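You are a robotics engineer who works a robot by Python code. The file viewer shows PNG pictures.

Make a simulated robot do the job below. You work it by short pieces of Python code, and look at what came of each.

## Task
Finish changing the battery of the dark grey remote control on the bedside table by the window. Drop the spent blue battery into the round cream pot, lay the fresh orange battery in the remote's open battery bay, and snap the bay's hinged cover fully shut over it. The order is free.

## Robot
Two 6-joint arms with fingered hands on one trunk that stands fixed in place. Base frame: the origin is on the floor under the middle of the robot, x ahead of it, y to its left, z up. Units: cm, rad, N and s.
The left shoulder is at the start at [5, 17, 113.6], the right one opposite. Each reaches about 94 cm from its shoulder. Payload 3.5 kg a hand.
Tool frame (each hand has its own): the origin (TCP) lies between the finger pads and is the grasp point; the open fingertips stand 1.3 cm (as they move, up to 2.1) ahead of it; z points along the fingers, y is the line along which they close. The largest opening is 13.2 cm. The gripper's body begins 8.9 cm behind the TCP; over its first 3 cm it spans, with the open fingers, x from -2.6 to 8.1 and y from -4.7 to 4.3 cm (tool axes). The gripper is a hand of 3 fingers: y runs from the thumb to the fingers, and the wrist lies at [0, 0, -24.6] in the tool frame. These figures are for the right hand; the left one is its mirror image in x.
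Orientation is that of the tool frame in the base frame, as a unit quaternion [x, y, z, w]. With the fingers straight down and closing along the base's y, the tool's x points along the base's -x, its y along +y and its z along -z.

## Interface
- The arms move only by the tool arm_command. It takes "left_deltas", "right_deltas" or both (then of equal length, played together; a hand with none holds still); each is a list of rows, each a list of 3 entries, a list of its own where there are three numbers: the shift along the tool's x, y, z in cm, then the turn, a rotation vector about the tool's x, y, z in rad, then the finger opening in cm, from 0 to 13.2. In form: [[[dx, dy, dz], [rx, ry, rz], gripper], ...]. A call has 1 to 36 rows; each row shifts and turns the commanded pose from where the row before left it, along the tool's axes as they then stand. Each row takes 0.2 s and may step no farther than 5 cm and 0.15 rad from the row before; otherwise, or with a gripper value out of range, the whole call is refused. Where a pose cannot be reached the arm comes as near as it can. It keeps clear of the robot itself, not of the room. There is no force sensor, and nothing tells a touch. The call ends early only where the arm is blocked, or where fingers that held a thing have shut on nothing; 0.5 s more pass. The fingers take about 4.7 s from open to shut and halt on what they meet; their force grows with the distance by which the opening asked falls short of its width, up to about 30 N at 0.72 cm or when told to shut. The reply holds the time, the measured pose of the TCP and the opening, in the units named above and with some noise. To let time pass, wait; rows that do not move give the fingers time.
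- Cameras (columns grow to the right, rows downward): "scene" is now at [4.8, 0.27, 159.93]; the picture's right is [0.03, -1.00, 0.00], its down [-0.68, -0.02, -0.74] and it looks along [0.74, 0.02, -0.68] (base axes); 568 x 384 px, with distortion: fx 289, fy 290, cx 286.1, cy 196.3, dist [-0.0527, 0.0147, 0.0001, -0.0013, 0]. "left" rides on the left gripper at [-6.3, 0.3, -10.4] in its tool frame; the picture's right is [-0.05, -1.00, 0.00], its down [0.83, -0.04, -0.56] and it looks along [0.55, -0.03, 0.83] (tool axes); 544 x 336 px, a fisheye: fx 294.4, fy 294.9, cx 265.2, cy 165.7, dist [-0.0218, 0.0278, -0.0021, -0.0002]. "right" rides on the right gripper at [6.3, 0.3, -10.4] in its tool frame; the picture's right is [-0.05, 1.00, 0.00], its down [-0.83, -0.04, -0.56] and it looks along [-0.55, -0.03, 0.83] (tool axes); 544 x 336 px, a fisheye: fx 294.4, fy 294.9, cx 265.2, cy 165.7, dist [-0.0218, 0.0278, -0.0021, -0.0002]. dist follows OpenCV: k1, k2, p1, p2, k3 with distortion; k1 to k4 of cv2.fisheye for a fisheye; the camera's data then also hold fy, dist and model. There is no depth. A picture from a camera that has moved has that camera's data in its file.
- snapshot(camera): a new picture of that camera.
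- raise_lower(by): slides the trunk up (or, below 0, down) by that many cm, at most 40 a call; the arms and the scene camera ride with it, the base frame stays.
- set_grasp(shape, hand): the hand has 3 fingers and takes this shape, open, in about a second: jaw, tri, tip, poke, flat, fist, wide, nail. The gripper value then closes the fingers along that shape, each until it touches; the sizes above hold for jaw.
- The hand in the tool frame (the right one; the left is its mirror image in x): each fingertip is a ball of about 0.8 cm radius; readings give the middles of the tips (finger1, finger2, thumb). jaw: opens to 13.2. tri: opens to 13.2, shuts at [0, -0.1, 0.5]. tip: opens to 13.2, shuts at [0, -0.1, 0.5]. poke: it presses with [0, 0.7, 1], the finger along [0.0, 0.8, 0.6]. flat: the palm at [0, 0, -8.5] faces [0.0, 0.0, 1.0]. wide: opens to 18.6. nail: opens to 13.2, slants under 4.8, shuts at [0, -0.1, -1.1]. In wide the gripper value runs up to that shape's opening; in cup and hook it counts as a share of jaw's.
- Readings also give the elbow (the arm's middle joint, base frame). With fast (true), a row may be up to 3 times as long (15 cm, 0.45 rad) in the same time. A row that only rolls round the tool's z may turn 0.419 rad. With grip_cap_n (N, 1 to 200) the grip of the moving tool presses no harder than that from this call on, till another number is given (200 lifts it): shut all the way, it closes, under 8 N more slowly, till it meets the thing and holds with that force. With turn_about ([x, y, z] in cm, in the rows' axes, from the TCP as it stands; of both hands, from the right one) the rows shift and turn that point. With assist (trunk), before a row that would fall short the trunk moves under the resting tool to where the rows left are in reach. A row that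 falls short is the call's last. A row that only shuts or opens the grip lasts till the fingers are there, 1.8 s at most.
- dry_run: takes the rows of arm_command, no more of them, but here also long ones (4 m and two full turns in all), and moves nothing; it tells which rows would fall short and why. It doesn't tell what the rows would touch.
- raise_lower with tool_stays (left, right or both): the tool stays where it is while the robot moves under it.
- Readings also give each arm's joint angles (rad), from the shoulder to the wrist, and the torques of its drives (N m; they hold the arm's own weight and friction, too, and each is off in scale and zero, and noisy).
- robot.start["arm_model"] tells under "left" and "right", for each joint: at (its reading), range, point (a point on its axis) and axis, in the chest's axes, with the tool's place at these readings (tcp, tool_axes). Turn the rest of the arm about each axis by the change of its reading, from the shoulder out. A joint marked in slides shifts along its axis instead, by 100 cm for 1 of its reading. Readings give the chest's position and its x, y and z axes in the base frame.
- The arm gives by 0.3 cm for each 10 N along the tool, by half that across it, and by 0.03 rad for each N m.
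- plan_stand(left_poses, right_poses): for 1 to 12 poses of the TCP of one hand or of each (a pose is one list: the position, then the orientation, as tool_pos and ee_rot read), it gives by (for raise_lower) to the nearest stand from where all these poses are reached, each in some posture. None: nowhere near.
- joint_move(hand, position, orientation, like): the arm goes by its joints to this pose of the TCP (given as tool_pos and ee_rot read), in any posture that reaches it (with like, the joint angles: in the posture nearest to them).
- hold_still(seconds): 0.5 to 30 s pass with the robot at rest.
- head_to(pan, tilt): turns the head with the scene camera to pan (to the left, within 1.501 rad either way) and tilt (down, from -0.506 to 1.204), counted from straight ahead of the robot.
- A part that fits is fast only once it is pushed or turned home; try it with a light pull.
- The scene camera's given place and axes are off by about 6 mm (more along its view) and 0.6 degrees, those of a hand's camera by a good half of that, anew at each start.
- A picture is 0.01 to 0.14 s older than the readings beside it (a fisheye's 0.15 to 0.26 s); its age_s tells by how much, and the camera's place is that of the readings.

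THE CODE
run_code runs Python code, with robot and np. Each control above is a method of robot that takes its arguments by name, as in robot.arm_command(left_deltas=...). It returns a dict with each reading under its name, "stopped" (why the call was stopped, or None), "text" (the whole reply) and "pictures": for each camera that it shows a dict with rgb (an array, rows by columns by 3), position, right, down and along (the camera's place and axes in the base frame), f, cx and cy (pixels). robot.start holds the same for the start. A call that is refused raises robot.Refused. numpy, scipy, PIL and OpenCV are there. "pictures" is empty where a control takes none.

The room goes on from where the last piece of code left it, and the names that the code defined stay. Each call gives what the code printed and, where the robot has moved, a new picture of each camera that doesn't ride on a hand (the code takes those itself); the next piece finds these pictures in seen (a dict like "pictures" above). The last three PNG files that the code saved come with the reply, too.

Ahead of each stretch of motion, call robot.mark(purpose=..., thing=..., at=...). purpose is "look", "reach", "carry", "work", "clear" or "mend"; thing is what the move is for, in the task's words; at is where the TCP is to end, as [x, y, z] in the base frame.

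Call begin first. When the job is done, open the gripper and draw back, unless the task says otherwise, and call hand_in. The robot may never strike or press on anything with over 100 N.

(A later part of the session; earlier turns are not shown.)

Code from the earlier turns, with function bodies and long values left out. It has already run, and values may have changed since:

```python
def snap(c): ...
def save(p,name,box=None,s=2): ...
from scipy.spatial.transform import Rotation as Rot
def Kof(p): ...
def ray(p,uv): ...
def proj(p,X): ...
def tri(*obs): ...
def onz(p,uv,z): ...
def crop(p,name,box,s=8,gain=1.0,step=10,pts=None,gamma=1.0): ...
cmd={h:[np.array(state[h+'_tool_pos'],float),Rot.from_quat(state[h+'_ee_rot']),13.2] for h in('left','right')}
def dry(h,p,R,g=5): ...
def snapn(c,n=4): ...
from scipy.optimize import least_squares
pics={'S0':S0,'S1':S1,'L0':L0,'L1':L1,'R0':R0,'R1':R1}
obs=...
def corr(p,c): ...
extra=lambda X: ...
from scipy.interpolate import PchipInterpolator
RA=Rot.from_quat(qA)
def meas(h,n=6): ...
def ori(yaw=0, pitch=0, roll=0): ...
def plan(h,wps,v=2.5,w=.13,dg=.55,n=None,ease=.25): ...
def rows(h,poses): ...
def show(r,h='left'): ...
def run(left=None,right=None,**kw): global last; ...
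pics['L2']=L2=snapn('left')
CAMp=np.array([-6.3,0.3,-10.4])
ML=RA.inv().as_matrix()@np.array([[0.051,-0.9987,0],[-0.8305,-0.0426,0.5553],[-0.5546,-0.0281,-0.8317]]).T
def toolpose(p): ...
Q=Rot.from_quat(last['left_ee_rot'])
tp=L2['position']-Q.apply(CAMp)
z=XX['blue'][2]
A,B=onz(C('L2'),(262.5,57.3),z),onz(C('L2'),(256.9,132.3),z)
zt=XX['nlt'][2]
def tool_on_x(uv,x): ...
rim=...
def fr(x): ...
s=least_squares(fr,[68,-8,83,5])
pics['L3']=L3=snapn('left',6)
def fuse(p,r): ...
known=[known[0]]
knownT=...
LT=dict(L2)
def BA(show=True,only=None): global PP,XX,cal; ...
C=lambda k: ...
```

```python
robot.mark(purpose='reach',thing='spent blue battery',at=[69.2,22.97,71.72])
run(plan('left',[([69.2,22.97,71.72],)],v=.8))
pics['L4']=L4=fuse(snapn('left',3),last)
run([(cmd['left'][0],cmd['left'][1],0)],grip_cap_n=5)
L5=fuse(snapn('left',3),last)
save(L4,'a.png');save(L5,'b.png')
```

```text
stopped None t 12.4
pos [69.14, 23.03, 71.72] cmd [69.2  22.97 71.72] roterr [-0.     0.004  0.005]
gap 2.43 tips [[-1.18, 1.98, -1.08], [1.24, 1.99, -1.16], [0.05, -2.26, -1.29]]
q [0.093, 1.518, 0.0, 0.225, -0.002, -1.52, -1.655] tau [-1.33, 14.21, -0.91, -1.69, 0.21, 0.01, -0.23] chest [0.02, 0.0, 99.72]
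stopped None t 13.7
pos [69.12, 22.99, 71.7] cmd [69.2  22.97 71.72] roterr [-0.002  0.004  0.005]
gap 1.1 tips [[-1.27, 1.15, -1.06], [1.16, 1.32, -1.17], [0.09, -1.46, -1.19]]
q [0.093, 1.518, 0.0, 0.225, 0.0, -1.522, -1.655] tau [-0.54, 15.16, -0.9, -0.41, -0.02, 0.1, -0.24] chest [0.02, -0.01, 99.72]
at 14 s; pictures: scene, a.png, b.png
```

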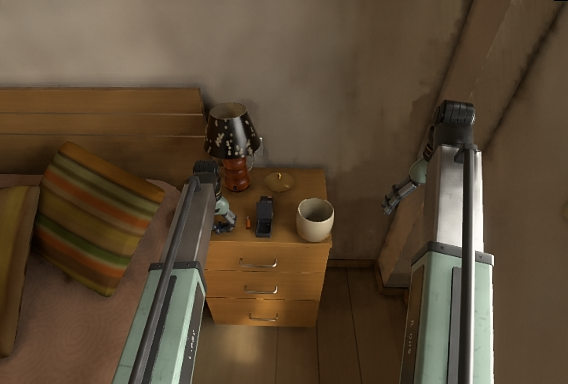

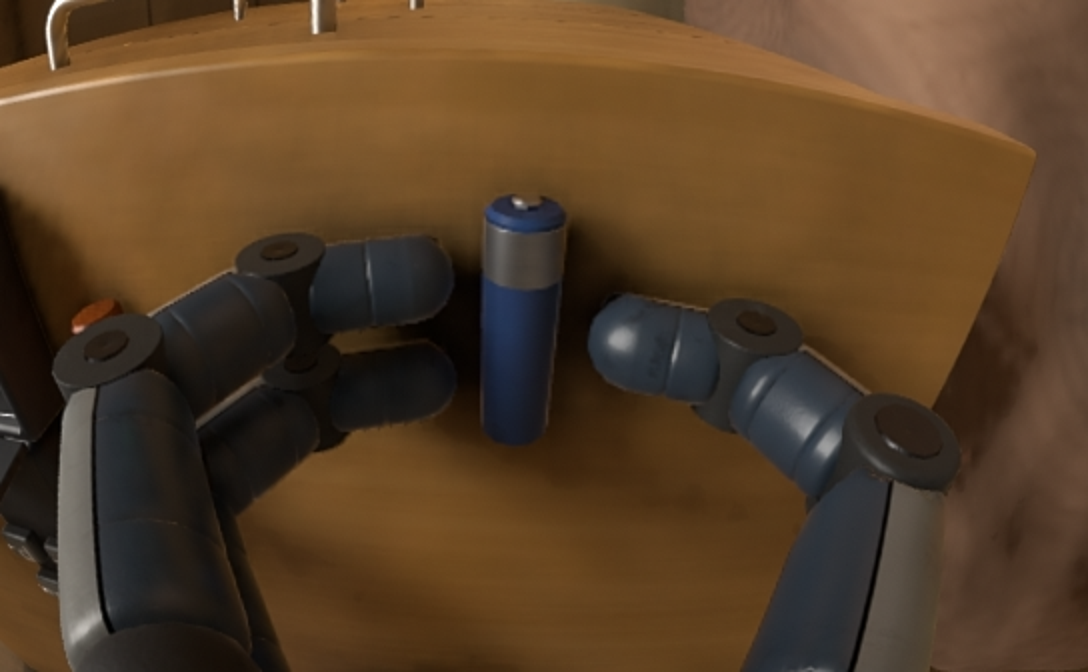

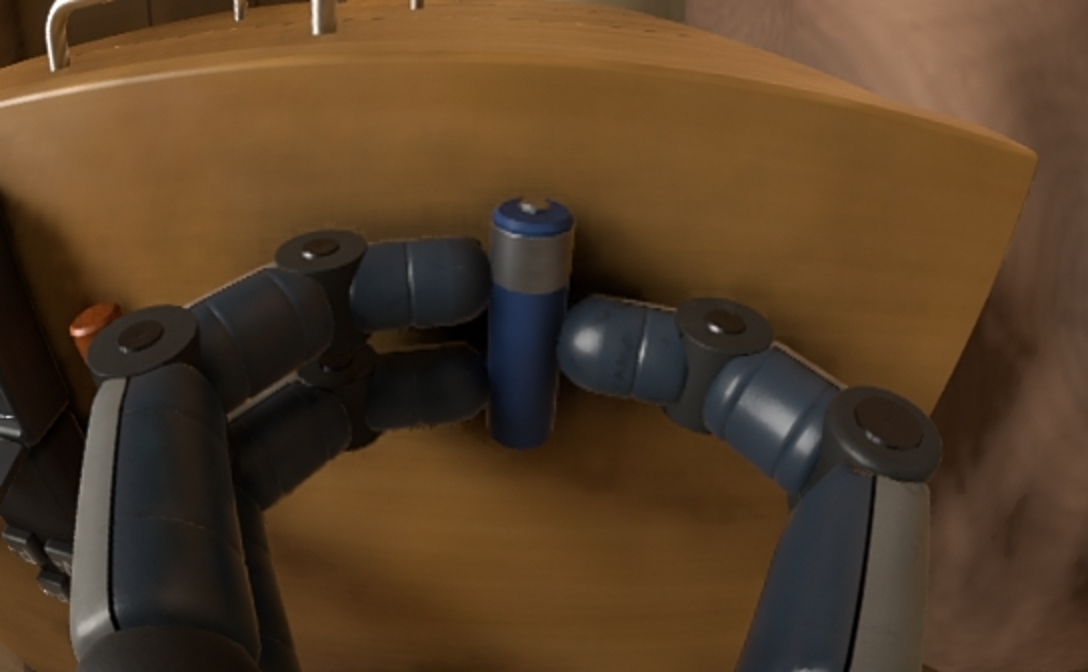

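```python
s=least_squares(fr,[68,-8,83,5]);pot=s.x;print('pot',pot)
robot.mark(purpose='carry',thing='spent blue battery',at=[68.8,-8.0,84.5])
up=[(cmd['left'][0]+[0,0,z],cmd['left'][1],0) for z in(.5,1.3,2.1,3.2)]
keep=cmd['left'];cmd['left']=list(up[-1])
rest=plan('left',[([69.1,21.5,79.5],),([68.8,14,84.5],),([68.8,3,85.8],),([68.8,-8.0,84.5],)],v=2.8,ease=.2)
cmd['left']=keep
run(up+rest[1:])
L6=fuse(snapn('left',3),last);save(L6,'a.png')
```

```text
pot [69.38313354 -8.50349258 82.12267924  5.43804505]
stopped None t 18.0
pos [68.83, -8.14, 84.3] cmd [68.8 -8.  84.5] roterr [ 0.002  0.004 -0.005]
gap 1.03 tips [[-1.27, 1.15, -1.06], [1.17, 1.19, -1.08], [0.09, -1.46, -1.19]]
q [-0.374, 1.705, 0.0, 0.272, 0.0, -1.709, -1.196] tau [-1.28, 16.48, -0.97, 4.12, 0.25, 0.19, -0.23] chest [-0.09, -0.0, 99.73]
at 18 s; pictures: scene, a.png
```

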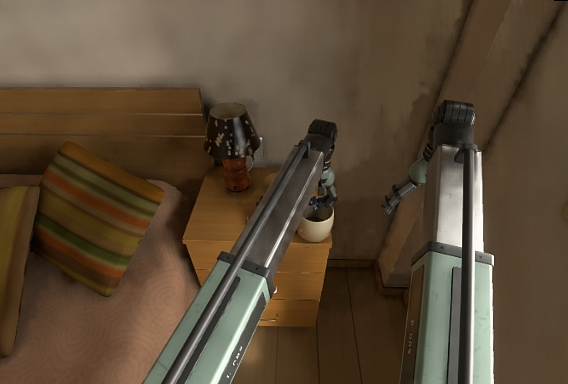

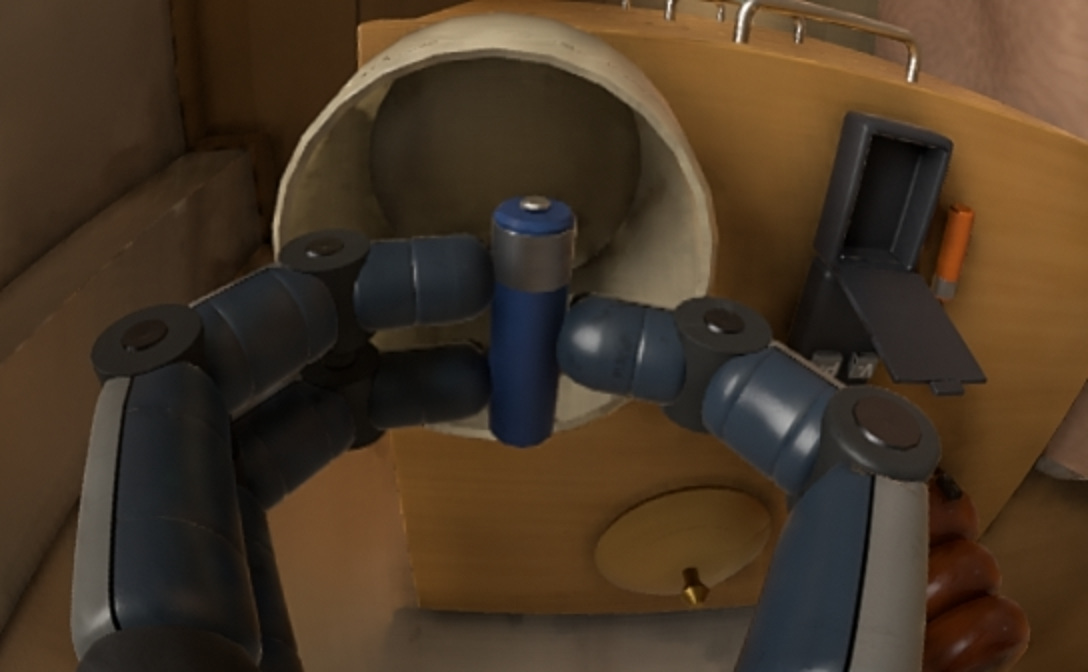

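```python
pics['L6']=L6
pp=np.array([onz(C('L6'),uv,82.1) for uv in [(250,27),(137,118),(359,125),(255,220)]]);print(pp)
assert pp[0,0]<65 and pp[3,0]>73 and pp[1,1]<-12 and pp[2,1]>-4
robot.mark(purpose='carry',thing='spent blue battery',at=[68.8,-8.0,84.5])
run([(cmd['left'][0],cmd['left'][1],3.2)])
L7=fuse(snapn('left',4),last);pics['L7']=L7;save(L7,'a.png')
crop(L7,'b.png',(385,45,515,205),6,gamma=.6,pts=proj(C('L7'),[XX[k] for k in('nrt','nlt','ctr','ctl','orange','hl','oend')]))
```

```text
[[ 64.17  -8.65  82.1 ]
 [ 68.49 -14.13  82.1 ]
 [ 68.42  -3.22  82.1 ]
 [ 74.91  -8.07  82.1 ]]
stopped None t 19.2
pos [68.7, -8.05, 84.35] cmd [68.8 -8.  84.5] roterr [ 0.002  0.004 -0.005]
gap 3.03 tips [[-1.17, 2.4, -1.14], [1.15, 2.35, -1.17], [0.03, -2.48, -1.27]]
q [-0.375, 1.705, 0.0, 0.271, 0.0, -1.709, -1.194] tau [-1.09, 16.74, -0.97, 4.02, 0.15, 0.1, -0.25] chest [-0.09, -0.0, 99.73]
at 19 s; pictures: scene, a.png, b.png
```

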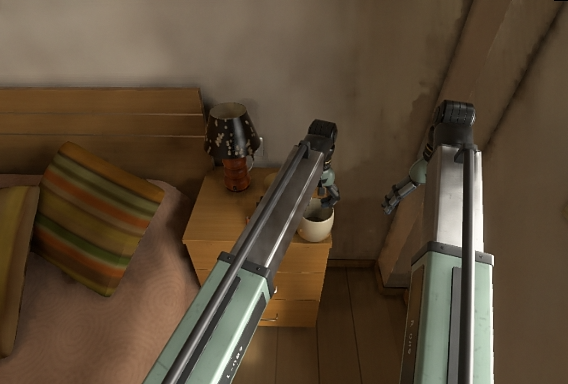

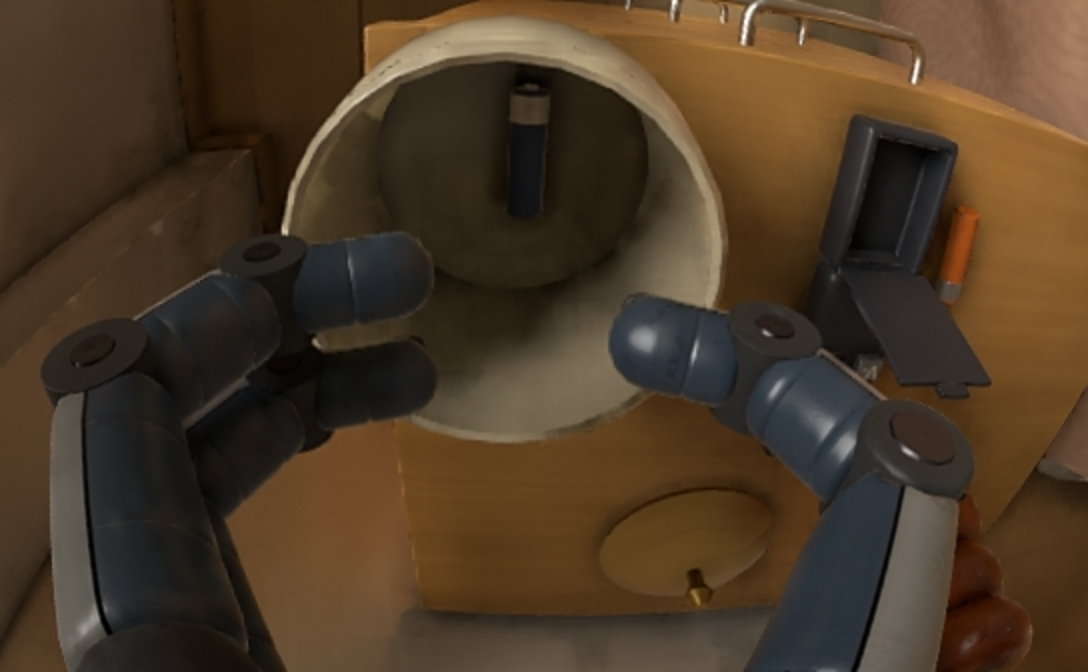

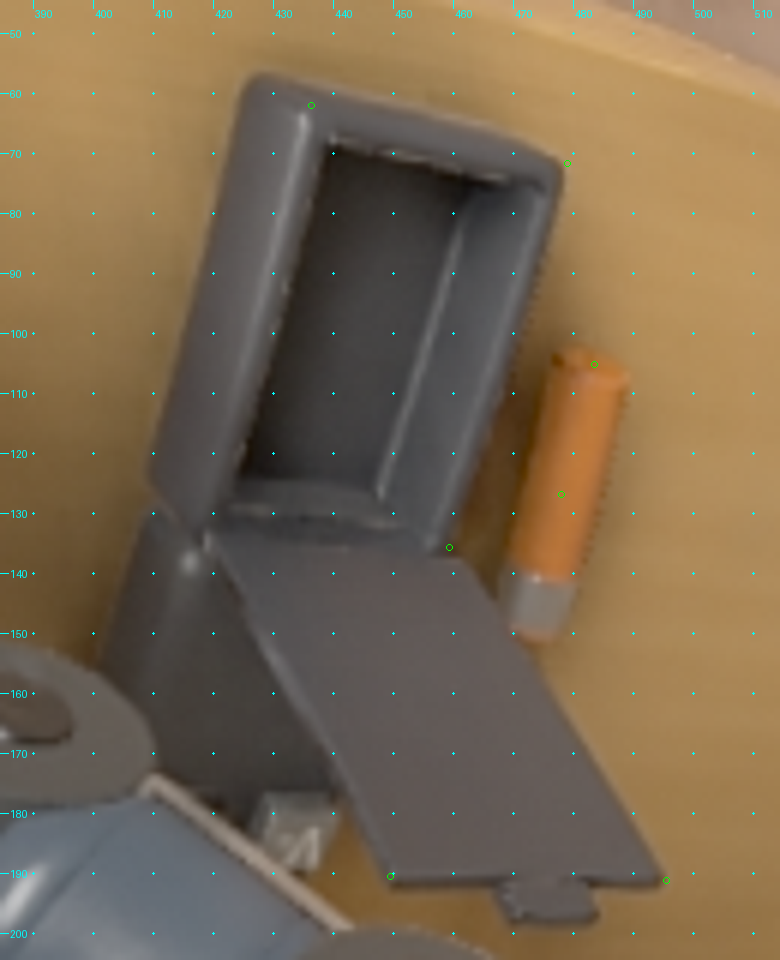

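```python
robot.mark(purpose='reach',thing='fresh orange battery',at=[69.6,13.6,80])
run(plan('left',[([68.5,0,86],None,4.8)],v=2.8))
r=robot.set_grasp(shape='jaw',hand='left');cmd['left'][2]=13.2;show(r)
pics['L8']=L8=fuse(snapn('left',4),r)
run(plan('left',[([68.5,9,85.5],None,7.5),([69.4,13.6,80],ori(0,5),2.3)],ease=.1,dg=.6))
pics['L9']=L9=fuse(snapn('left',4),last);pics['R9']=R9=snapn('right');pics['S9']=S9=snapn('scene')
save(L8,'a.png');save(L9,'b.png');crop(R9,'c.png',(444,80,544,210),7,gamma=.7)
```

```text
stopped None t 20.5
pos [68.36, 0.02, 85.96] cmd [68.5  0.  86. ] roterr [ 0.002  0.002 -0.005]
gap 4.85 tips [[-1.24, 3.14, -1.0], [1.18, 3.23, -1.0], [0.03, -3.33, -1.21]]
q [-0.262, 1.733, 0.0, 0.246, 0.0, -1.735, -1.307] tau [-0.9, 15.64, -0.96, 4.22, 0.07, 0.08, -0.27] chest [-0.09, 0.01, 99.73]
stopped None t 21.4
pos [68.36, 0.03, 85.92] cmd [68.5  0.  86. ] roterr [ 0.002  0.004 -0.005]
gap 12.76 tips [[-1.25, 7.11, 0.62], [1.23, 7.13, 0.61], [0.02, -7.3, 0.52]]
q [-0.262, 1.733, 0.0, 0.246, 0.0, -1.737, -1.307] tau [-1.1, 16.2, -0.99, 4.49, 0.14, 0.09, -0.24] chest [-0.09, 0.01, 99.73]
stopped None t 26.2
pos [69.33, 13.57, 79.92] cmd [69.4 13.6 80. ] roterr [0.002 0.001 0.002]
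gap 3.51 tips [[-1.18, 1.91, 0.5], [1.17, 2.08, 0.51], [0.0, -3.29, 0.37]]
q [-0.054, 1.646, 0.0, 0.204, -0.007, -1.56, -1.515] tau [-1.25, 15.25, -0.95, 2.7, 0.12, 0.19, -0.21] chest [-0.09, 0.03, 99.73]
at 26 s; pictures: scene, a.png, b.png, c.png
```

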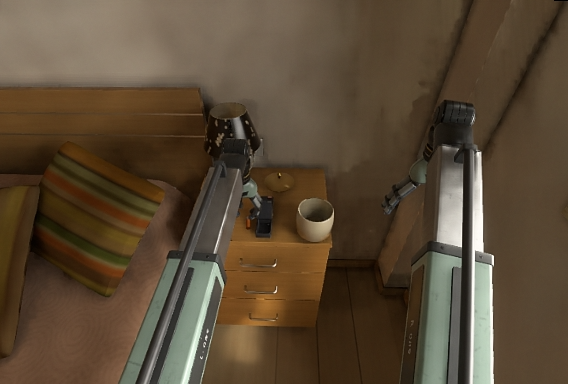

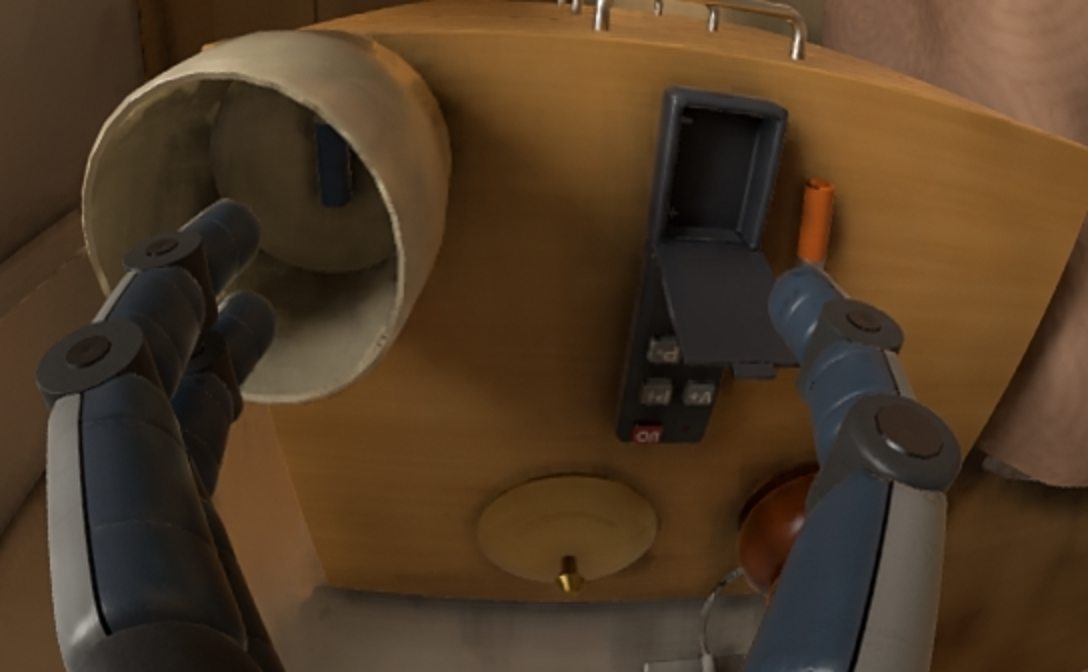

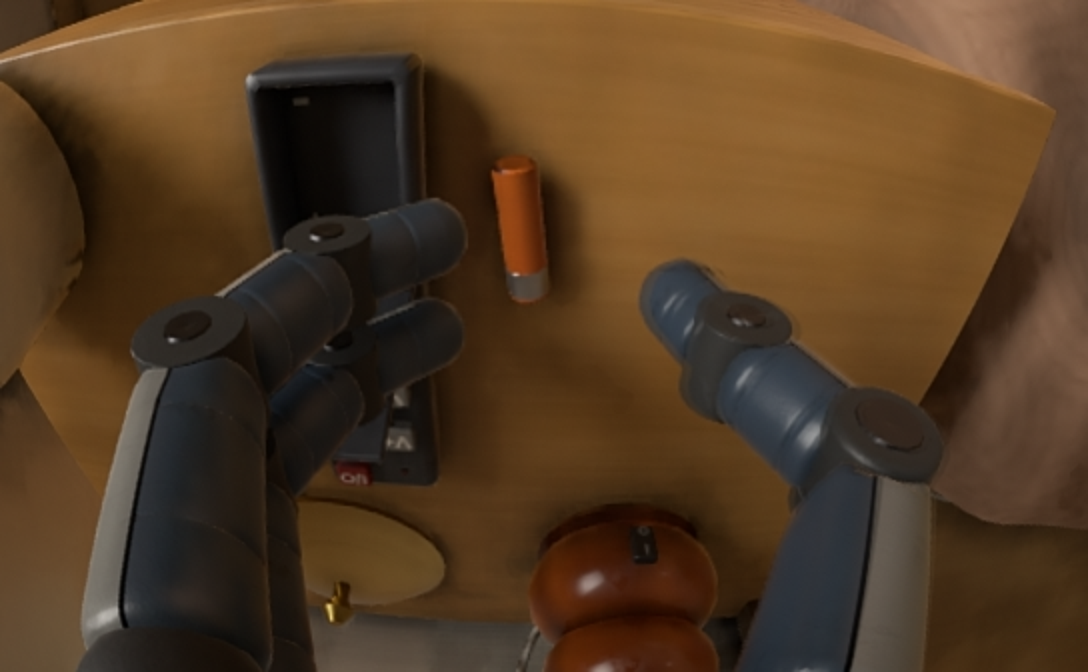

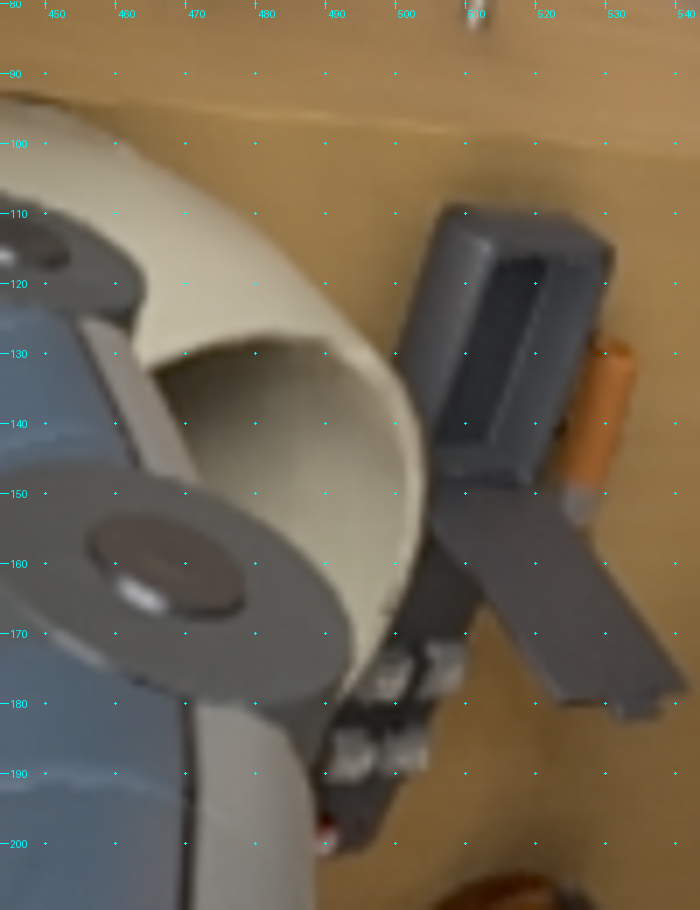

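```python
pics['L9']=L9=fuse(snapn('left',5),last)
save(L9,'a.png')
crop(L9,'b.png',(110,15,290,185),6,gamma=.6,pts=proj(C('L9'),[XX[k] for k in('nrt','nlt','ctr','ctl','orange','hl','oend','minus','nlb')]))
crop(L8,'c.png',(300,35,430,230),5,gamma=.6,pts=proj(C('L8'),[XX[k] for k in('nrt','nlt','ctr','ctl','orange','hl','oend','red','minus','plus')]))
```

```text
at 26 s; pictures: a.png, b.png, c.png
```

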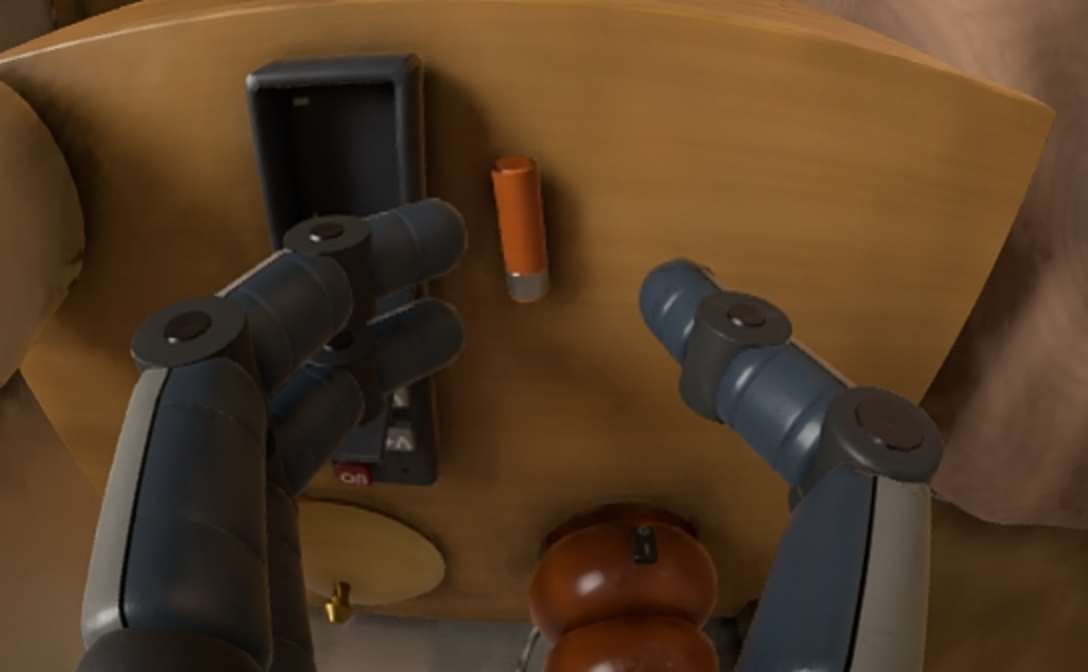

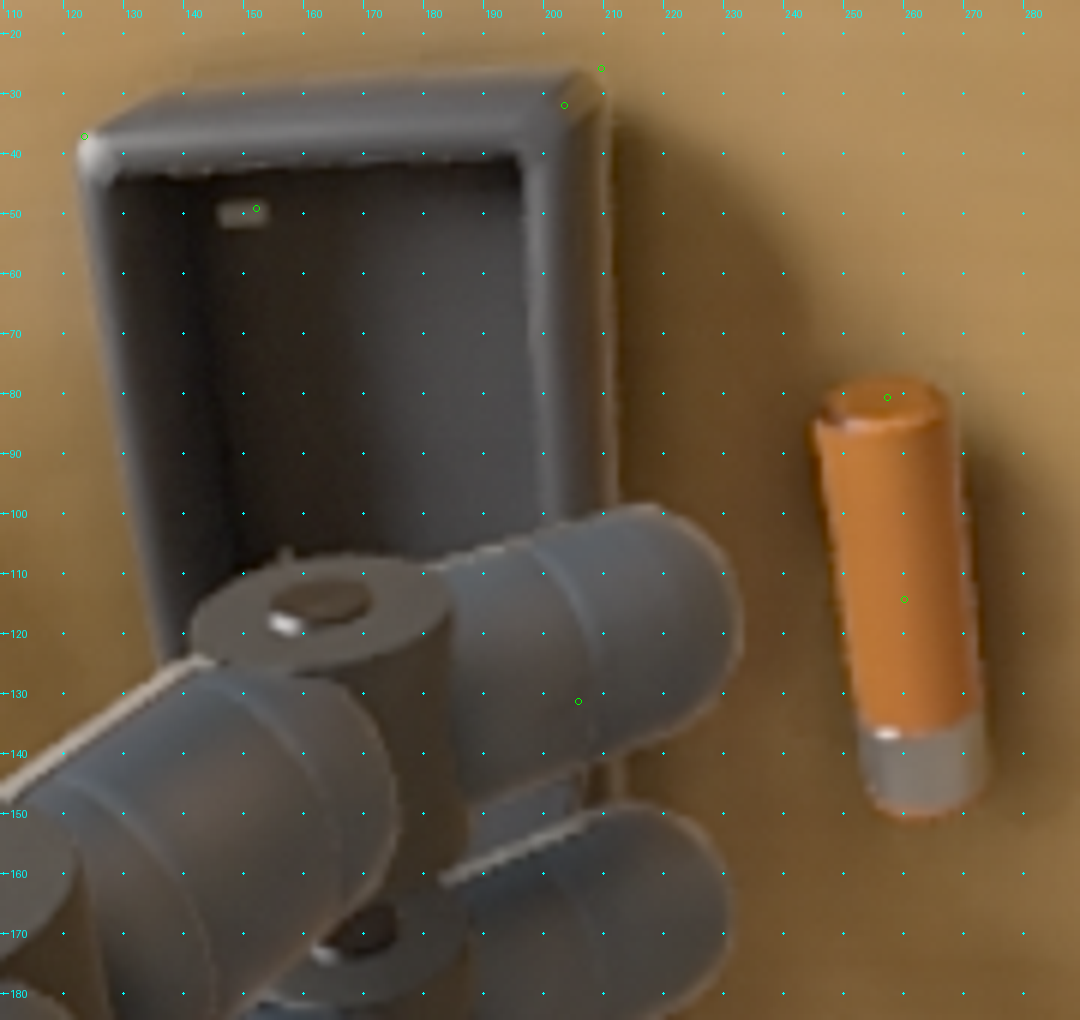

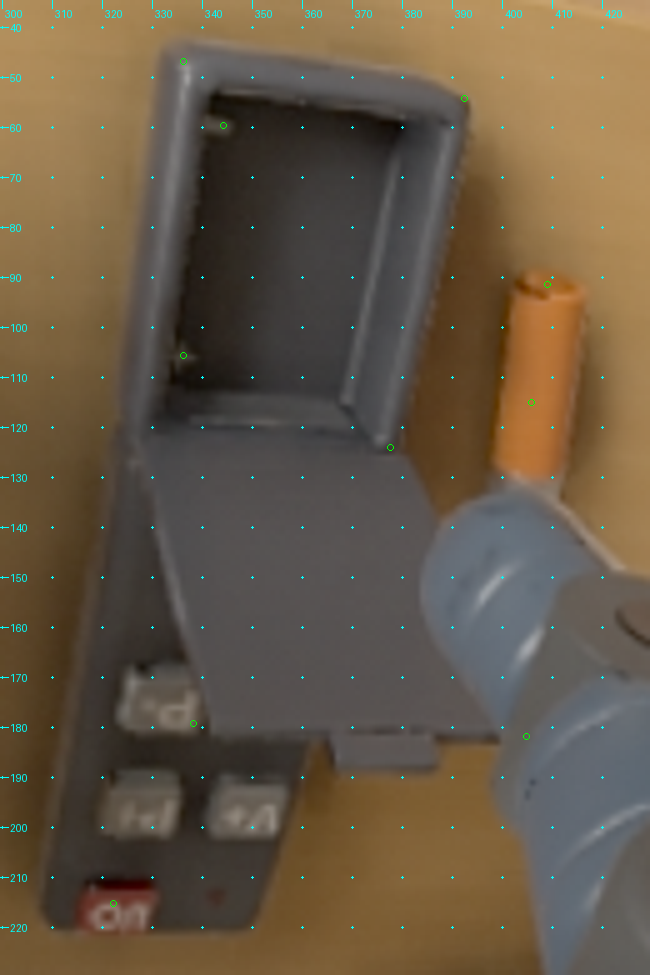

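```python
r=robot.hold_still(seconds=0.6);show(r)
def tool_on_x(uv,x):
    o,d=ray(corr(LT,cal['L']),uv);return (o+d*(x-o[0])/d[0]).round(2)
for x in(-1.9,-2.0,-2.1):
    print(x,'jaw dip',tool_on_x((163,114.5),x),'pip',tool_on_x((93.5,162.5),x-.12),'nail dip',tool_on_x((139.3,124.5),x),'pip',tool_on_x((52.5,172),x-.12),'open',tool_on_x((72,124),x),tool_on_x((48,174),x-.12))
print('thumb',tool_on_x((373.5,157),-.95),tool_on_x((445,210),-1.1))
L9b=snapn('left',3);save(L9b,'a.png')
```

```text
stopped None t 27.0
pos [69.35, 13.55, 79.95] cmd [69.4 13.6 80. ] roterr [0.002 0.001 0.002]
gap 2.3 tips [[-1.18, 1.63, 0.44], [1.2, 1.77, 0.34], [0.01, -1.88, 0.32]]
q [-0.054, 1.646, 0.0, 0.204, -0.007, -1.562, -1.515] tau [-1.1, 15.37, -0.94, 2.49, 0.15, 0.21, -0.25] chest [-0.09, 0.03, 99.73]
-1.9 jaw dip [-1.9   3.56 -0.78] pip [-2.02  4.64 -4.17] nail dip [-1.9   4.19 -1.6 ] pip [-2.02  5.81 -4.72] open [-1.9   7.18 -1.53] [-2.02  5.91 -4.83]
-2.0 jaw dip [-2.    3.48 -1.  ] pip [-2.12  4.53 -4.31] nail dip [-2.   4.1 -1.8] pip [-2.12  5.68 -4.85] open [-2.    7.02 -1.73] [-2.12  5.78 -4.96]
-2.1 jaw dip [-2.1   3.4  -1.21] pip [-2.22  4.43 -4.46] nail dip [-2.1  4.  -2. ] pip [-2.22  5.54 -4.99] open [-2.1   6.85 -1.93] [-2.22  5.64 -5.09]
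thumb [-0.95 -4.14 -1.56] [-1.1  -5.6  -4.62]
at 27 s; pictures: scene, a.png
```

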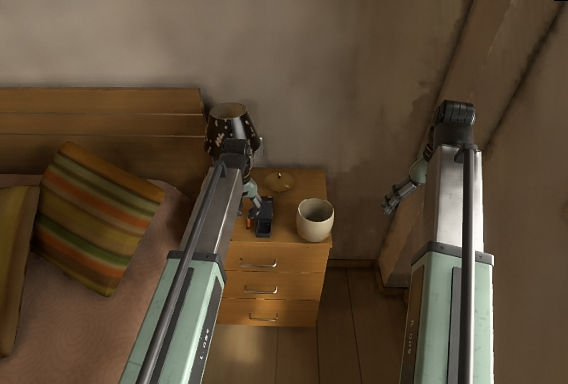

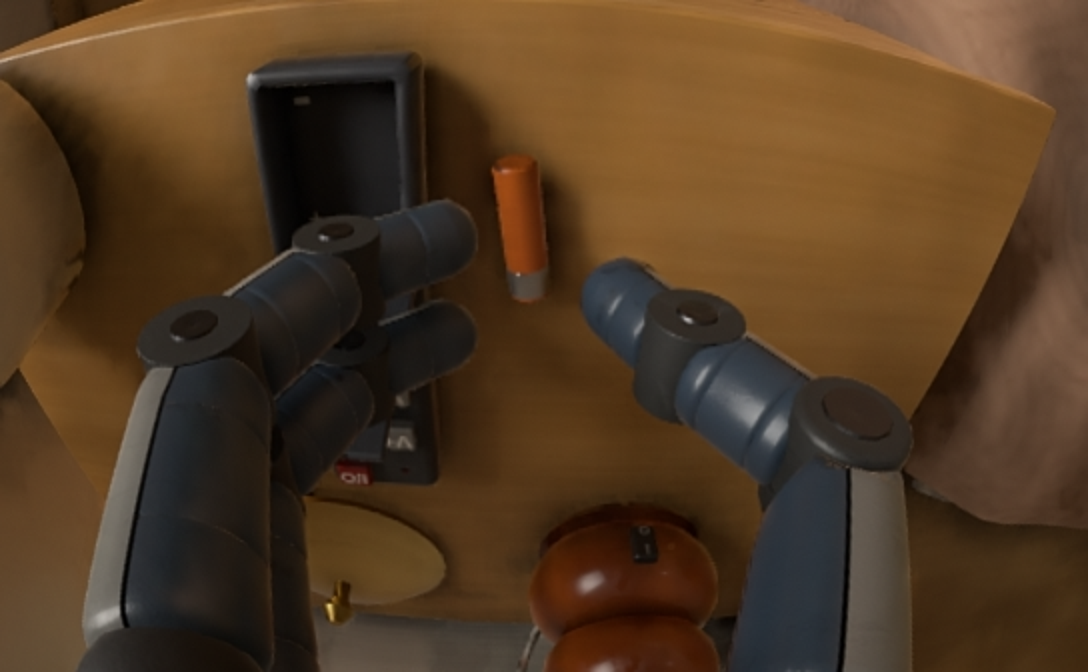

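```python
obs['orange'].update(L9=(260,115),L7=(477.7,127.3))
obs['oend'].update(L9=(256.6,81.7),L7=(482.7,105.3),L8=(409,91.7))
obs['nrt'].update(L9=(123,37.5),L8=(336.3,47),L7=(435.5,62.5));obs['nlt'].update(L9=(203,32.5),L8=(393,54.5),L7=(478.5,72))
obs['minus']['L9']=(150.2,50.2);obs['nlb']['L9']=(208.5,26.3)
obs['ctr'].update(L7=(449.5,192),L8=(341.3,181.3));obs['ctl']['L7']=(495.5,192.3)
obs['tfl']['L9']=(528,54.5);obs['red'].update(L8=(322.7,217.3),L9=(176.3,238.5))
obs['tabr']={'L7':(470,198.3),'L8':(367,188.8),'R2':(533,182.3)};obs['tabl']={'L7':(484.3,198),'L8':(387.3,188.8),'R2':(538.3,182)}
obs['cbl']={'L7':(461,137.7),'L8':(380.7,125.5),'L2':(68.5,147)};obs['cbr']={'L7':(418.7,134.5),'L8':(327,122.5),'L2':(21,143.7)}
obs['bnr']={'L7':(439,68),'L8':(341,52.8),'L9':(127.7,44.5),'L2':(8.5,64.5)};obs['bnl']={'L7':(475,76),'L8':(389,58),'L9':(196.5,40.3),'L2':(50.5,59.5)}
obs['bff']={'L7':(447.5,126.5),'L8':(368.3,114.5)}
obs['hl'].update(L7=(457.5,136),L8=(377.5,123.5))
BA()
z=XX['orange'][2]
A,B=onz(C('L9'),(256.6,81.7),z),onz(C('L9'),(263.3,145.5),z);print(A,B,(A+B)/2,np.linalg.norm(B-A),np.degrees(np.arctan2(*(B-A)[1::-1])))
print('f',tool_on_x((219,120),-1.2),tool_on_x((168,115),-2),tool_on_x((96.5,162.5),-2.12),'t',tool_on_x((312,151),0),tool_on_x((349.5,156),-.9),tool_on_x((428.5,205.5),-1.03))
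```

```text
cost 46.906795821066424 {'S': [0.359, -0.023, 0.931, 0.001, 0.012, -0.003], 'L': [0.166, -0.018, 0.287, -0.005, 0.004, 0.003], 'R': [0.217, 0.405, -0.398, -0.011, -0.003, -0.002]} [[0.3, 0.2], [0.2, -1.6], [-0.4, 0.6], [1.9, 0.6]]
blue [69.11 23.04 72.78] [0.07 0.06 0.13] {'L2': [-0.3, 1.1]}
orange [71.56 13.66 72.78] [0.07 0.06 0.13] {}
red [82.6   6.88 74.66] [0.12 0.07 0.17] {}
nrt [65.99  5.61 73.86] [0.06 0.05 0.12] {}
nlt [65.92 10.38 73.92] [0.06 0.05 0.12] {'L1': [-0.9, -0.6], 'L2': [-0.2, -0.9]}
ctr [73.39  5.47 80.86] [0.08 0.07 0.13] {}
ctl [73.4  10.5  80.85] [0.08 0.06 0.12] {}
tfl [64.13 34.27 72.02] [0.07 0.07 0.13] {}
tfr [ 63.88 -14.35  72.03] [0.1  0.1  0.13] {}
tbr [103.95 -14.47  72.02] [0.26 0.16 0.14] {}
bell [94.16  3.98 75.73] [0.32 0.16 0.32] {}
hl [72.16 10.25 74.09] [0.07 0.06 0.13] {}
plus [71.46  6.73 72.43] [0.09 0.12 0.16] {}
minus [67.25  6.71 72.43] [0.07 0.09 0.17] {}
nub [66.59 23.02 72.38] [0.2  0.06 0.72] {}
ring [67.73 23.02 73.62] [0.18 0.06 0.47] {}
oend [69.23 13.35 72.72] [0.06 0.05 0.12] {}
nlb [65.97 10.36 72.01] [0.06 0.07 0.14] {}
tabr [73.49  7.21 81.47] [0.12 0.11 0.16] {}
tabl [73.49  8.75 81.46] [0.12 0.12 0.17] {}
cbl [72.16 10.4  74.46] [0.07 0.06 0.13] {'L2': [-0.0, -1.0]}
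cbr [72.23  5.54 74.41] [0.07 0.06 0.13] {}
bnr [66.35  5.98 73.98] [0.06 0.05 0.12] {'L2': [-0.3, 0.9]}
bnl [66.31 10.05 73.98] [0.06 0.05 0.12] {}
bff [71.95  9.78 72.65] [0.12 0.15 0.26] {}
[69.22 13.35 72.78] [73.94 13.98 72.78] [71.58  13.665 72.78 ] 4.761858880731347 7.60259448976066
f [-1.2   1.65  0.3 ] [-2.    3.27 -1.05] [-2.12  4.42 -4.31] t [ 0.   -2.18  0.22] [-0.9  -3.19 -1.51] [-1.03 -5.09 -4.33]
at 27 s; pictures: none, as the robot has not moved
```

```python
ZT=72.02
def box_sd(P,c,h,Q=None,rr=0):
    L=P-c
    if Q is not None: L=Q.inv().apply(L)
    q=np.abs(L)-(np.array(h)-rr);return np.linalg.norm(np.maximum(q,0),axis=1)+np.minimum(q.max(1),0)-rr
def cover_sd(P,ang=100):
    a=np.radians(ang);d=np.array([-np.cos(a),0,np.sin(a)]);Qc=Rot.from_euler('y',ang,degrees=True)
    return box_sd(P,np.array([72.3,7.99,74.35])+d*3.3,[3.3,2.5,.13],Qc)
def hand_pts(dy=0):
    pts=[];rad=[]
    def seg(a,b,r):
        for t in np.linspace(0,1,12): pts.append(np.array(a)*(1-t)+np.array(b)*t);rad.append(r)
    def cyl(c,r,h):
        for t in np.linspace(0,2*np.pi,16,endpoint=False):
            for x in(-h,0,h): pts.append(np.array(c)+[x,r*np.cos(t),r*np.sin(t)]);rad.append(0)
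    for x in(-1.2,1.2):
        T,D,Pp,M=[x,1.68+dy,.42],[x,3.3+.8*dy,-1.0+.15*-dy],[x,4.42+.55*dy,-4.3],[x,3,-9]
        seg(T,D,.8);seg(D,Pp,.85);seg(Pp,M,.97);cyl(D,.8,.82);cyl(Pp,.92,.95)
    T,D,Pp,M=[0,-2.1-dy,.32],[0,-3.2-.8*dy,-1.5],[0,-5.1-.5*dy,-4.3],[0,-3,-9]
    seg(T,D,.88);seg(D,Pp,.93);seg(Pp,M,1.05)
    return np.array(pts),np.array(rad)
def clear(p,Q,dy=0):
    P,r=hand_pts(dy);W=Q.apply(P)+p
    return dict(wall=round((box_sd(W,np.array([75,8,73.03]),[9.1,2.45,1.03],None,.2)-r).min(),2),cover=round((cover_sd(W)-r).min(),2),table=round((W[:,2]-r).min()-ZT,2))
OB=np.array([71.6,13.665,ZT+.72]);ob=np.array([np.cos(np.radians(7.6)),np.sin(np.radians(7.6)),0]);on=np.array([-ob[1],ob[0],0])
def tipsrel(p,Q,dy=0):
    W=Q.apply([[-1.2,1.68+dy,.42],[1.2,1.68+dy,.42],[0,-2.1-dy,.32]])+p-OB
    return np.c_[W@ob,W@on,W[:,2],np.hypot(W@on,W[:,2])].round(2).tolist()
for yaw in(4,7.6):
  for pitch in(5,9):
    for roll in(-10,-14,-18):
        Q=ori(yaw,pitch,roll)
        for s_ in(-.75,):
            p=OB+ob*s_
            p[2]=ZT+.88+.05-Q.apply([0,-2.1,.32])[2]
            best=None
            for o in np.arange(.6,-.6,-.02):
                t=tipsrel(p+on*o,Q)
                if min(t[0][3],t[1][3])>=1.55: break
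            p=p+on*o
            print(yaw,pitch,roll,p.round(2),clear(p,Q),t)
```

```text
4 5 -10 [70.82 13.8  73.63] {'wall': np.float64(0.07), 'cover': np.float64(-0.46), 'table': np.float64(0.05)} [[-2.04, -1.41, 0.66, 1.56], [0.35, -1.56, 0.87, 1.79], [-0.56, 2.24, 0.21, 2.25]]
4 5 -14 [70.8  13.96 73.77] {'wall': np.float64(0.44), 'cover': np.float64(-0.17), 'table': np.float64(0.05)} [[-2.05, -1.25, 0.92, 1.55], [0.33, -1.4, 1.13, 1.8], [-0.56, 2.35, 0.21, 2.36]]
4 5 -18 [70.78 14.16 73.9 ] {'wall': np.float64(0.83), 'cover': np.float64(0.17), 'table': np.float64(0.05)} [[-2.06, -1.05, 1.17, 1.57], [0.32, -1.2, 1.38, 1.83], [-0.55, 2.49, 0.21, 2.5]]
4 9 -10 [70.83 13.76 73.62] {'wall': np.float64(-0.03), 'cover': np.float64(-0.4), 'table': np.float64(0.05)} [[-2.02, -1.45, 0.57, 1.56], [0.34, -1.6, 0.95, 1.86], [-0.52, 2.2, 0.21, 2.21]]
4 9 -14 [70.81 13.9  73.76] {'wall': np.float64(0.33), 'cover': np.float64(-0.14), 'table': np.float64(0.05)} [[-2.04, -1.31, 0.83, 1.55], [0.32, -1.46, 1.21, 1.9], [-0.5, 2.29, 0.21, 2.3]]
4 9 -18 [70.79 14.1  73.89] {'wall': np.float64(0.72), 'cover': np.float64(0.11), 'table': np.float64(0.05)} [[-2.06, -1.11, 1.08, 1.55], [0.31, -1.26, 1.46, 1.92], [-0.48, 2.43, 0.21, 2.43]]
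7.6 5 -10 [70.81 13.88 73.63] {'wall': np.float64(0.09), 'cover': np.float64(-0.42), 'table': np.float64(0.05)} [[-1.93, -1.41, 0.66, 1.55], [0.46, -1.41, 0.87, 1.65], [-0.69, 2.33, 0.21, 2.34]]
7.6 5 -14 [70.79 14.04 73.77] {'wall': np.float64(0.46), 'cover': np.float64(-0.1), 'table': np.float64(0.05)} [[-1.95, -1.25, 0.92, 1.55], [0.45, -1.25, 1.13, 1.69], [-0.68, 2.44, 0.21, 2.45]]
7.6 5 -18 [70.78 14.16 73.9 ] {'wall': np.float64(0.77), 'cover': np.float64(0.18), 'table': np.float64(0.05)} [[-1.96, -1.13, 1.17, 1.63], [0.44, -1.13, 1.38, 1.78], [-0.67, 2.5, 0.21, 2.51]]
7.6 9 -10 [70.82 13.84 73.62] {'wall': np.float64(-0.02), 'cover': np.float64(-0.38), 'table': np.float64(0.05)} [[-1.92, -1.45, 0.57, 1.56], [0.45, -1.45, 0.95, 1.73], [-0.64, 2.29, 0.21, 2.3]]
7.6 9 -14 [70.8  13.98 73.76] {'wall': np.float64(0.34), 'cover': np.float64(-0.11), 'table': np.float64(0.05)} [[-1.94, -1.31, 0.83, 1.55], [0.44, -1.31, 1.21, 1.78], [-0.62, 2.38, 0.21, 2.39]]
7.6 9 -18 [70.78 14.16 73.89] {'wall': np.float64(0.72), 'cover': np.float64(0.22), 'table': np.float64(0.05)} [[-1.95, -1.13, 1.08, 1.56], [0.42, -1.13, 1.46, 1.84], [-0.6, 2.5, 0.21, 2.51]]
at 27 s; pictures: none, as the robot has not moved
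```

```python
FL=Rot.from_euler('z',np.pi)
for pitch in(0,3):
  for roll in(-5,-7,-9):
    for s_ in(-.3,-.6):
        Q=ori(7.6,pitch,roll)*FL
        p=OB+ob*s_
        p[2]=ZT+.8+.03-Q.apply([1.2,1.68,.42])[2]
        for o in np.arange(.8,-.6,-.02):
            t=tipsrel(p+on*o,Q)
            if t[2][3]>=1.7: break
        p=p+on*o
        print(pitch,roll,s_,p.round(2),{k:float(v) for k,v in clear(p,Q).items()},t)
```

```text
0 -5 -0.3 [71.24 14.12 73.41] {'wall': 0.26, 'cover': -0.17, 'table': 0.03} [[0.9, 2.14, 0.11, 2.14], [-1.5, 2.14, 0.11, 2.14], [-0.3, -1.62, 0.54, 1.71]]
0 -5 -0.6 [70.94 14.08 73.41] {'wall': 0.22, 'cover': 0.12, 'table': 0.03} [[0.6, 2.14, 0.11, 2.14], [-1.8, 2.14, 0.11, 2.14], [-0.6, -1.62, 0.54, 1.71]]
0 -7 -0.3 [71.23 14.18 73.47] {'wall': 0.41, 'cover': -0.09, 'table': 0.03} [[0.9, 2.18, 0.11, 2.18], [-1.5, 2.18, 0.11, 2.18], [-0.3, -1.56, 0.67, 1.7]]
0 -7 -0.6 [70.93 14.14 73.47] {'wall': 0.37, 'cover': 0.19, 'table': 0.03} [[0.6, 2.18, 0.11, 2.18], [-1.8, 2.18, 0.11, 2.18], [-0.6, -1.56, 0.67, 1.7]]
0 -9 -0.3 [71.22 14.24 73.53] {'wall': 0.55, 'cover': 0.0, 'table': 0.03} [[0.9, 2.21, 0.11, 2.22], [-1.5, 2.21, 0.11, 2.22], [-0.3, -1.5, 0.8, 1.7]]
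0 -9 -0.6 [70.92 14.2  73.53] {'wall': 0.51, 'cover': 0.28, 'table': 0.03} [[0.6, 2.21, 0.11, 2.22], [-1.8, 2.21, 0.11, 2.22], [-0.6, -1.5, 0.8, 1.7]]
3 -5 -0.3 [71.23 14.14 73.48] {'wall': 0.3, 'cover': -0.03, 'table': 0.03} [[0.93, 2.16, 0.24, 2.17], [-1.47, 2.16, 0.11, 2.16], [-0.29, -1.6, 0.6, 1.71]]
3 -5 -0.6 [70.94 14.1  73.48] {'wall': 0.26, 'cover': 0.24, 'table': 0.03} [[0.63, 2.16, 0.24, 2.17], [-1.77, 2.16, 0.11, 2.16], [-0.59, -1.6, 0.6, 1.71]]
3 -7 -0.3 [71.23 14.2  73.53] {'wall': 0.44, 'cover': 0.07, 'table': 0.03} [[0.93, 2.2, 0.24, 2.21], [-1.47, 2.2, 0.11, 2.2], [-0.3, -1.54, 0.73, 1.71]]
3 -7 -0.6 [70.93 14.16 73.53] {'wall': 0.41, 'cover': 0.33, 'table': 0.03} [[0.63, 2.2, 0.24, 2.21], [-1.77, 2.2, 0.11, 2.2], [-0.6, -1.54, 0.73, 1.71]]
3 -9 -0.3 [71.22 14.28 73.59] {'wall': 0.6, 'cover': 0.18, 'table': 0.03} [[0.93, 2.25, 0.24, 2.27], [-1.46, 2.25, 0.11, 2.26], [-0.3, -1.46, 0.86, 1.7]]
3 -9 -0.6 [70.92 14.24 73.59] {'wall': 0.56, 'cover': 0.44, 'table': 0.03} [[0.63, 2.25, 0.24, 2.27], [-1.76, 2.25, 0.11, 2.26], [-0.6, -1.46, 0.86, 1.7]]
at 27 s; pictures: none, as the robot has not moved
```

```python
print('lamp base front',onz(C('S1'),(236,191.5),72))
QG=ori(7.6,1.5,-5.5)*FL
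n=26;t=(np.arange(n)+.5)/n;sp=np.minimum(1,np.minimum(t,1-t)/.12);ss=np.cumsum(sp)/sp.sum()
fp=PchipInterpolator([0,.25,.6,1],np.array([cmd['left'][0],[69.0,14.7,79.7],[69.2,14.8,78.2],[70.6,14.35,75.6]]))
poses=[(fp(s),ori(7.6*s,5-3.5*s,-5.5*s)*Rot.from_euler('z',-np.pi*s),2.3) for s in ss]
cl=[clear(p,Q) for p,Q,g in poses];print([float(c['cover']) for c in cl],min(c['wall'] for c in cl))
print(max(np.linalg.norm(x[1]) for x in rows('left',poses)))
assert min(c['cover'] for c in cl)>.6
robot.mark(purpose='reach',thing='fresh orange battery',at=[70.6,14.35,75.6])
run(poses)
pics['L10']=L10=fuse(snapn('left',5),last)
save(L10,'a.png')
crop(L10,'b.png',(190,30,440,220),4,gamma=.6,pts=proj(C('L10'),[XX[k] for k in('nrt','nlt','orange','hl','oend','minus','nlb')]+[B]))
```

```text
lamp base front [88.04 20.16 72.  ]
[1.75, 1.58, 1.3, 1.14, 1.48, 1.73, 2.01, 1.87, 1.68, 1.53, 1.61, 2.02, 2.55, 3.01, 3.27, 3.48, 3.69, 3.91, 4.07, 3.58, 3.07, 2.56, 1.98, 1.42, 1.06, 0.94] 1.49
0.14335713774269512
stopped None t 33.0
pos [70.52, 14.4, 75.43] cmd [70.6  14.35 75.6 ] roterr [ 0.002 -0.001 -0.001]
gap 2.34 tips [[-1.11, 1.93, 0.51], [1.18, 1.89, 0.53], [0.02, -2.07, 0.44]]
q [-0.005, 1.574, 0.0, 0.225, 0.093, -1.534, 1.705] tau [-1.08, 16.37, -1.03, 0.47, 0.24, 0.14, -0.27] chest [-0.09, 0.03, 99.73]
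at 33 s; pictures: scene, a.png, b.png
```

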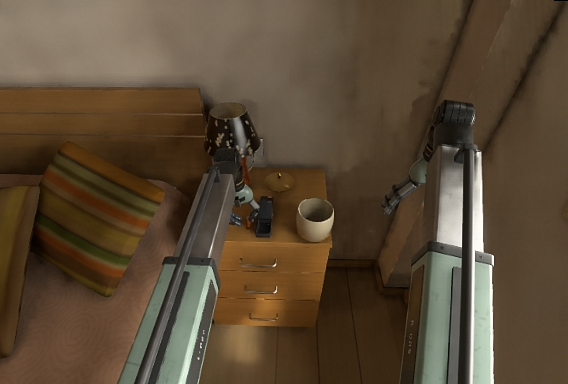

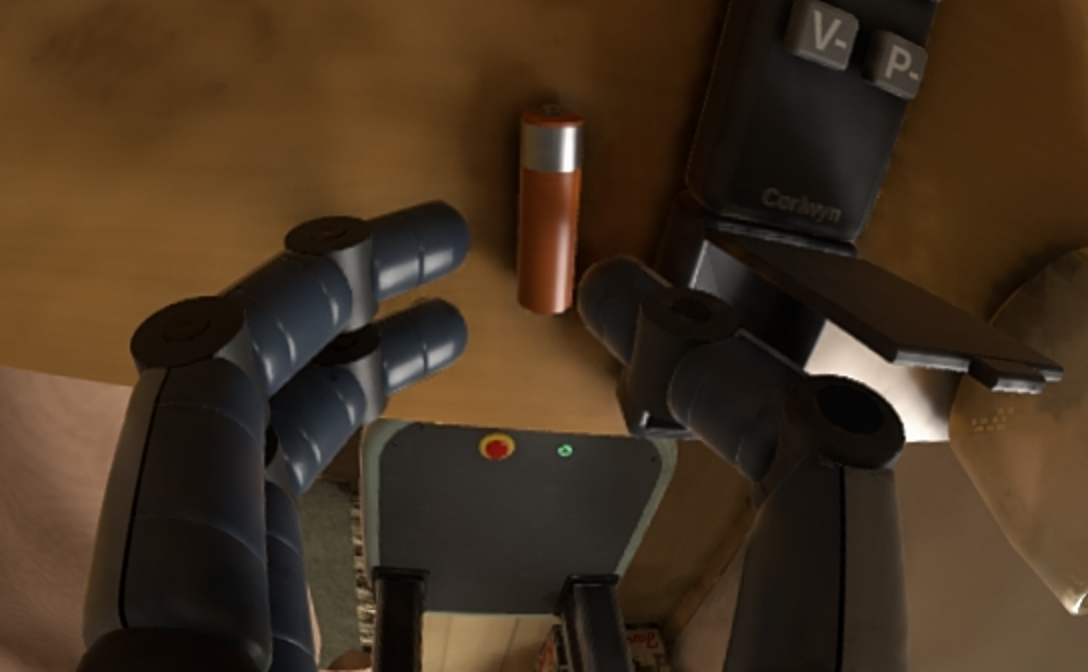

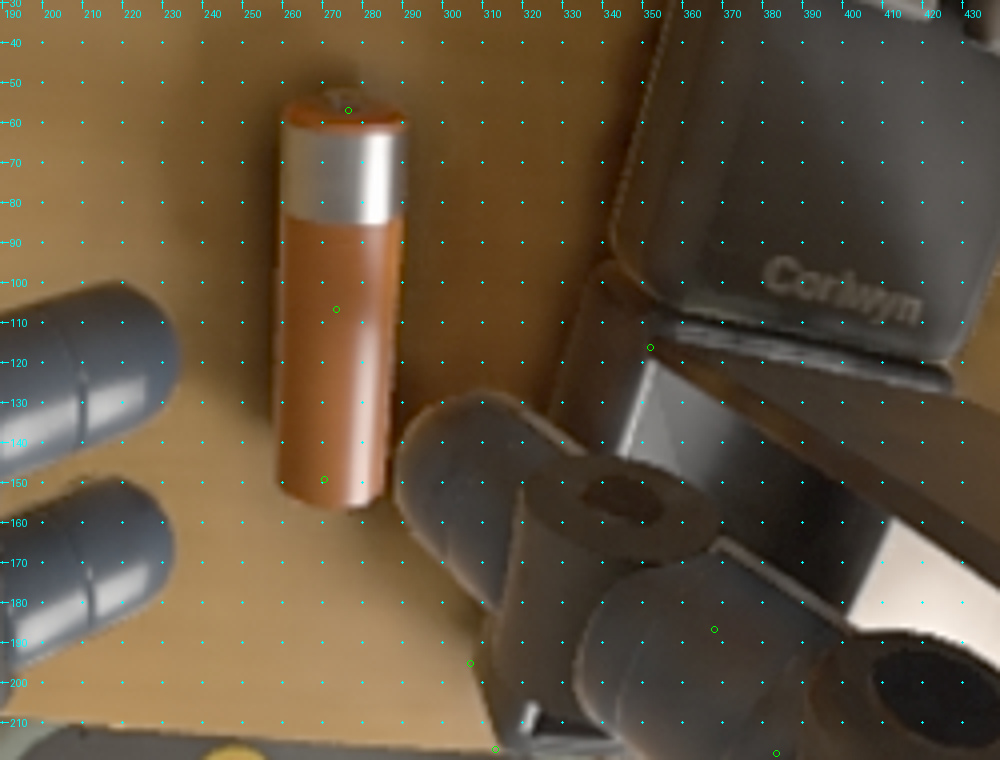

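```python
robot.mark(purpose='reach',thing='fresh orange battery',at=[71.0,14.05,73.58])
run(plan('left',[([70.85,14.1,74.6],),([71.0,14.05,73.58],)],v=.7))
L11=fuse(snapn('left',3),last)
run([(cmd['left'][0],cmd['left'][1],0)],grip_cap_n=5)
L12=fuse(snapn('left',3),last)
crop(L11,'a.png',(100,0,544,280),2.4,gamma=.7,step=50);crop(L12,'b.png',(100,0,544,280),2.4,gamma=.7,step=50)
```

```text
stopped None t 34.0
pos [70.89, 14.03, 73.62] cmd [71.   14.05 73.58] roterr [-0.002 -0.002 -0.003]
gap 2.35 tips [[-1.11, 1.93, 0.51], [1.18, 1.89, 0.53], [0.02, -2.07, 0.44]]
q [-0.01, 1.546, 0.0, 0.23, 0.091, -1.506, 1.705] tau [-0.75, 14.17, -0.98, 0.79, 0.21, 0.48, -0.3] chest [-0.11, 0.03, 99.73]
stopped None t 35.3
pos [70.81, 14.19, 73.48] cmd [71.   14.05 73.58] roterr [-0.002 -0.002 -0.001]
gap 1.01 tips [[-1.2, 1.28, 0.48], [1.14, 1.32, 0.48], [-0.05, -1.32, 0.42]]
q [-0.01, 1.545, 0.0, 0.23, 0.091, -1.504, 1.705] tau [-1.36, 14.63, -0.89, -0.47, 0.32, 0.23, -0.25] chest [-0.1, 0.03, 99.73]
at 35 s; pictures: scene, a.png, b.png
```

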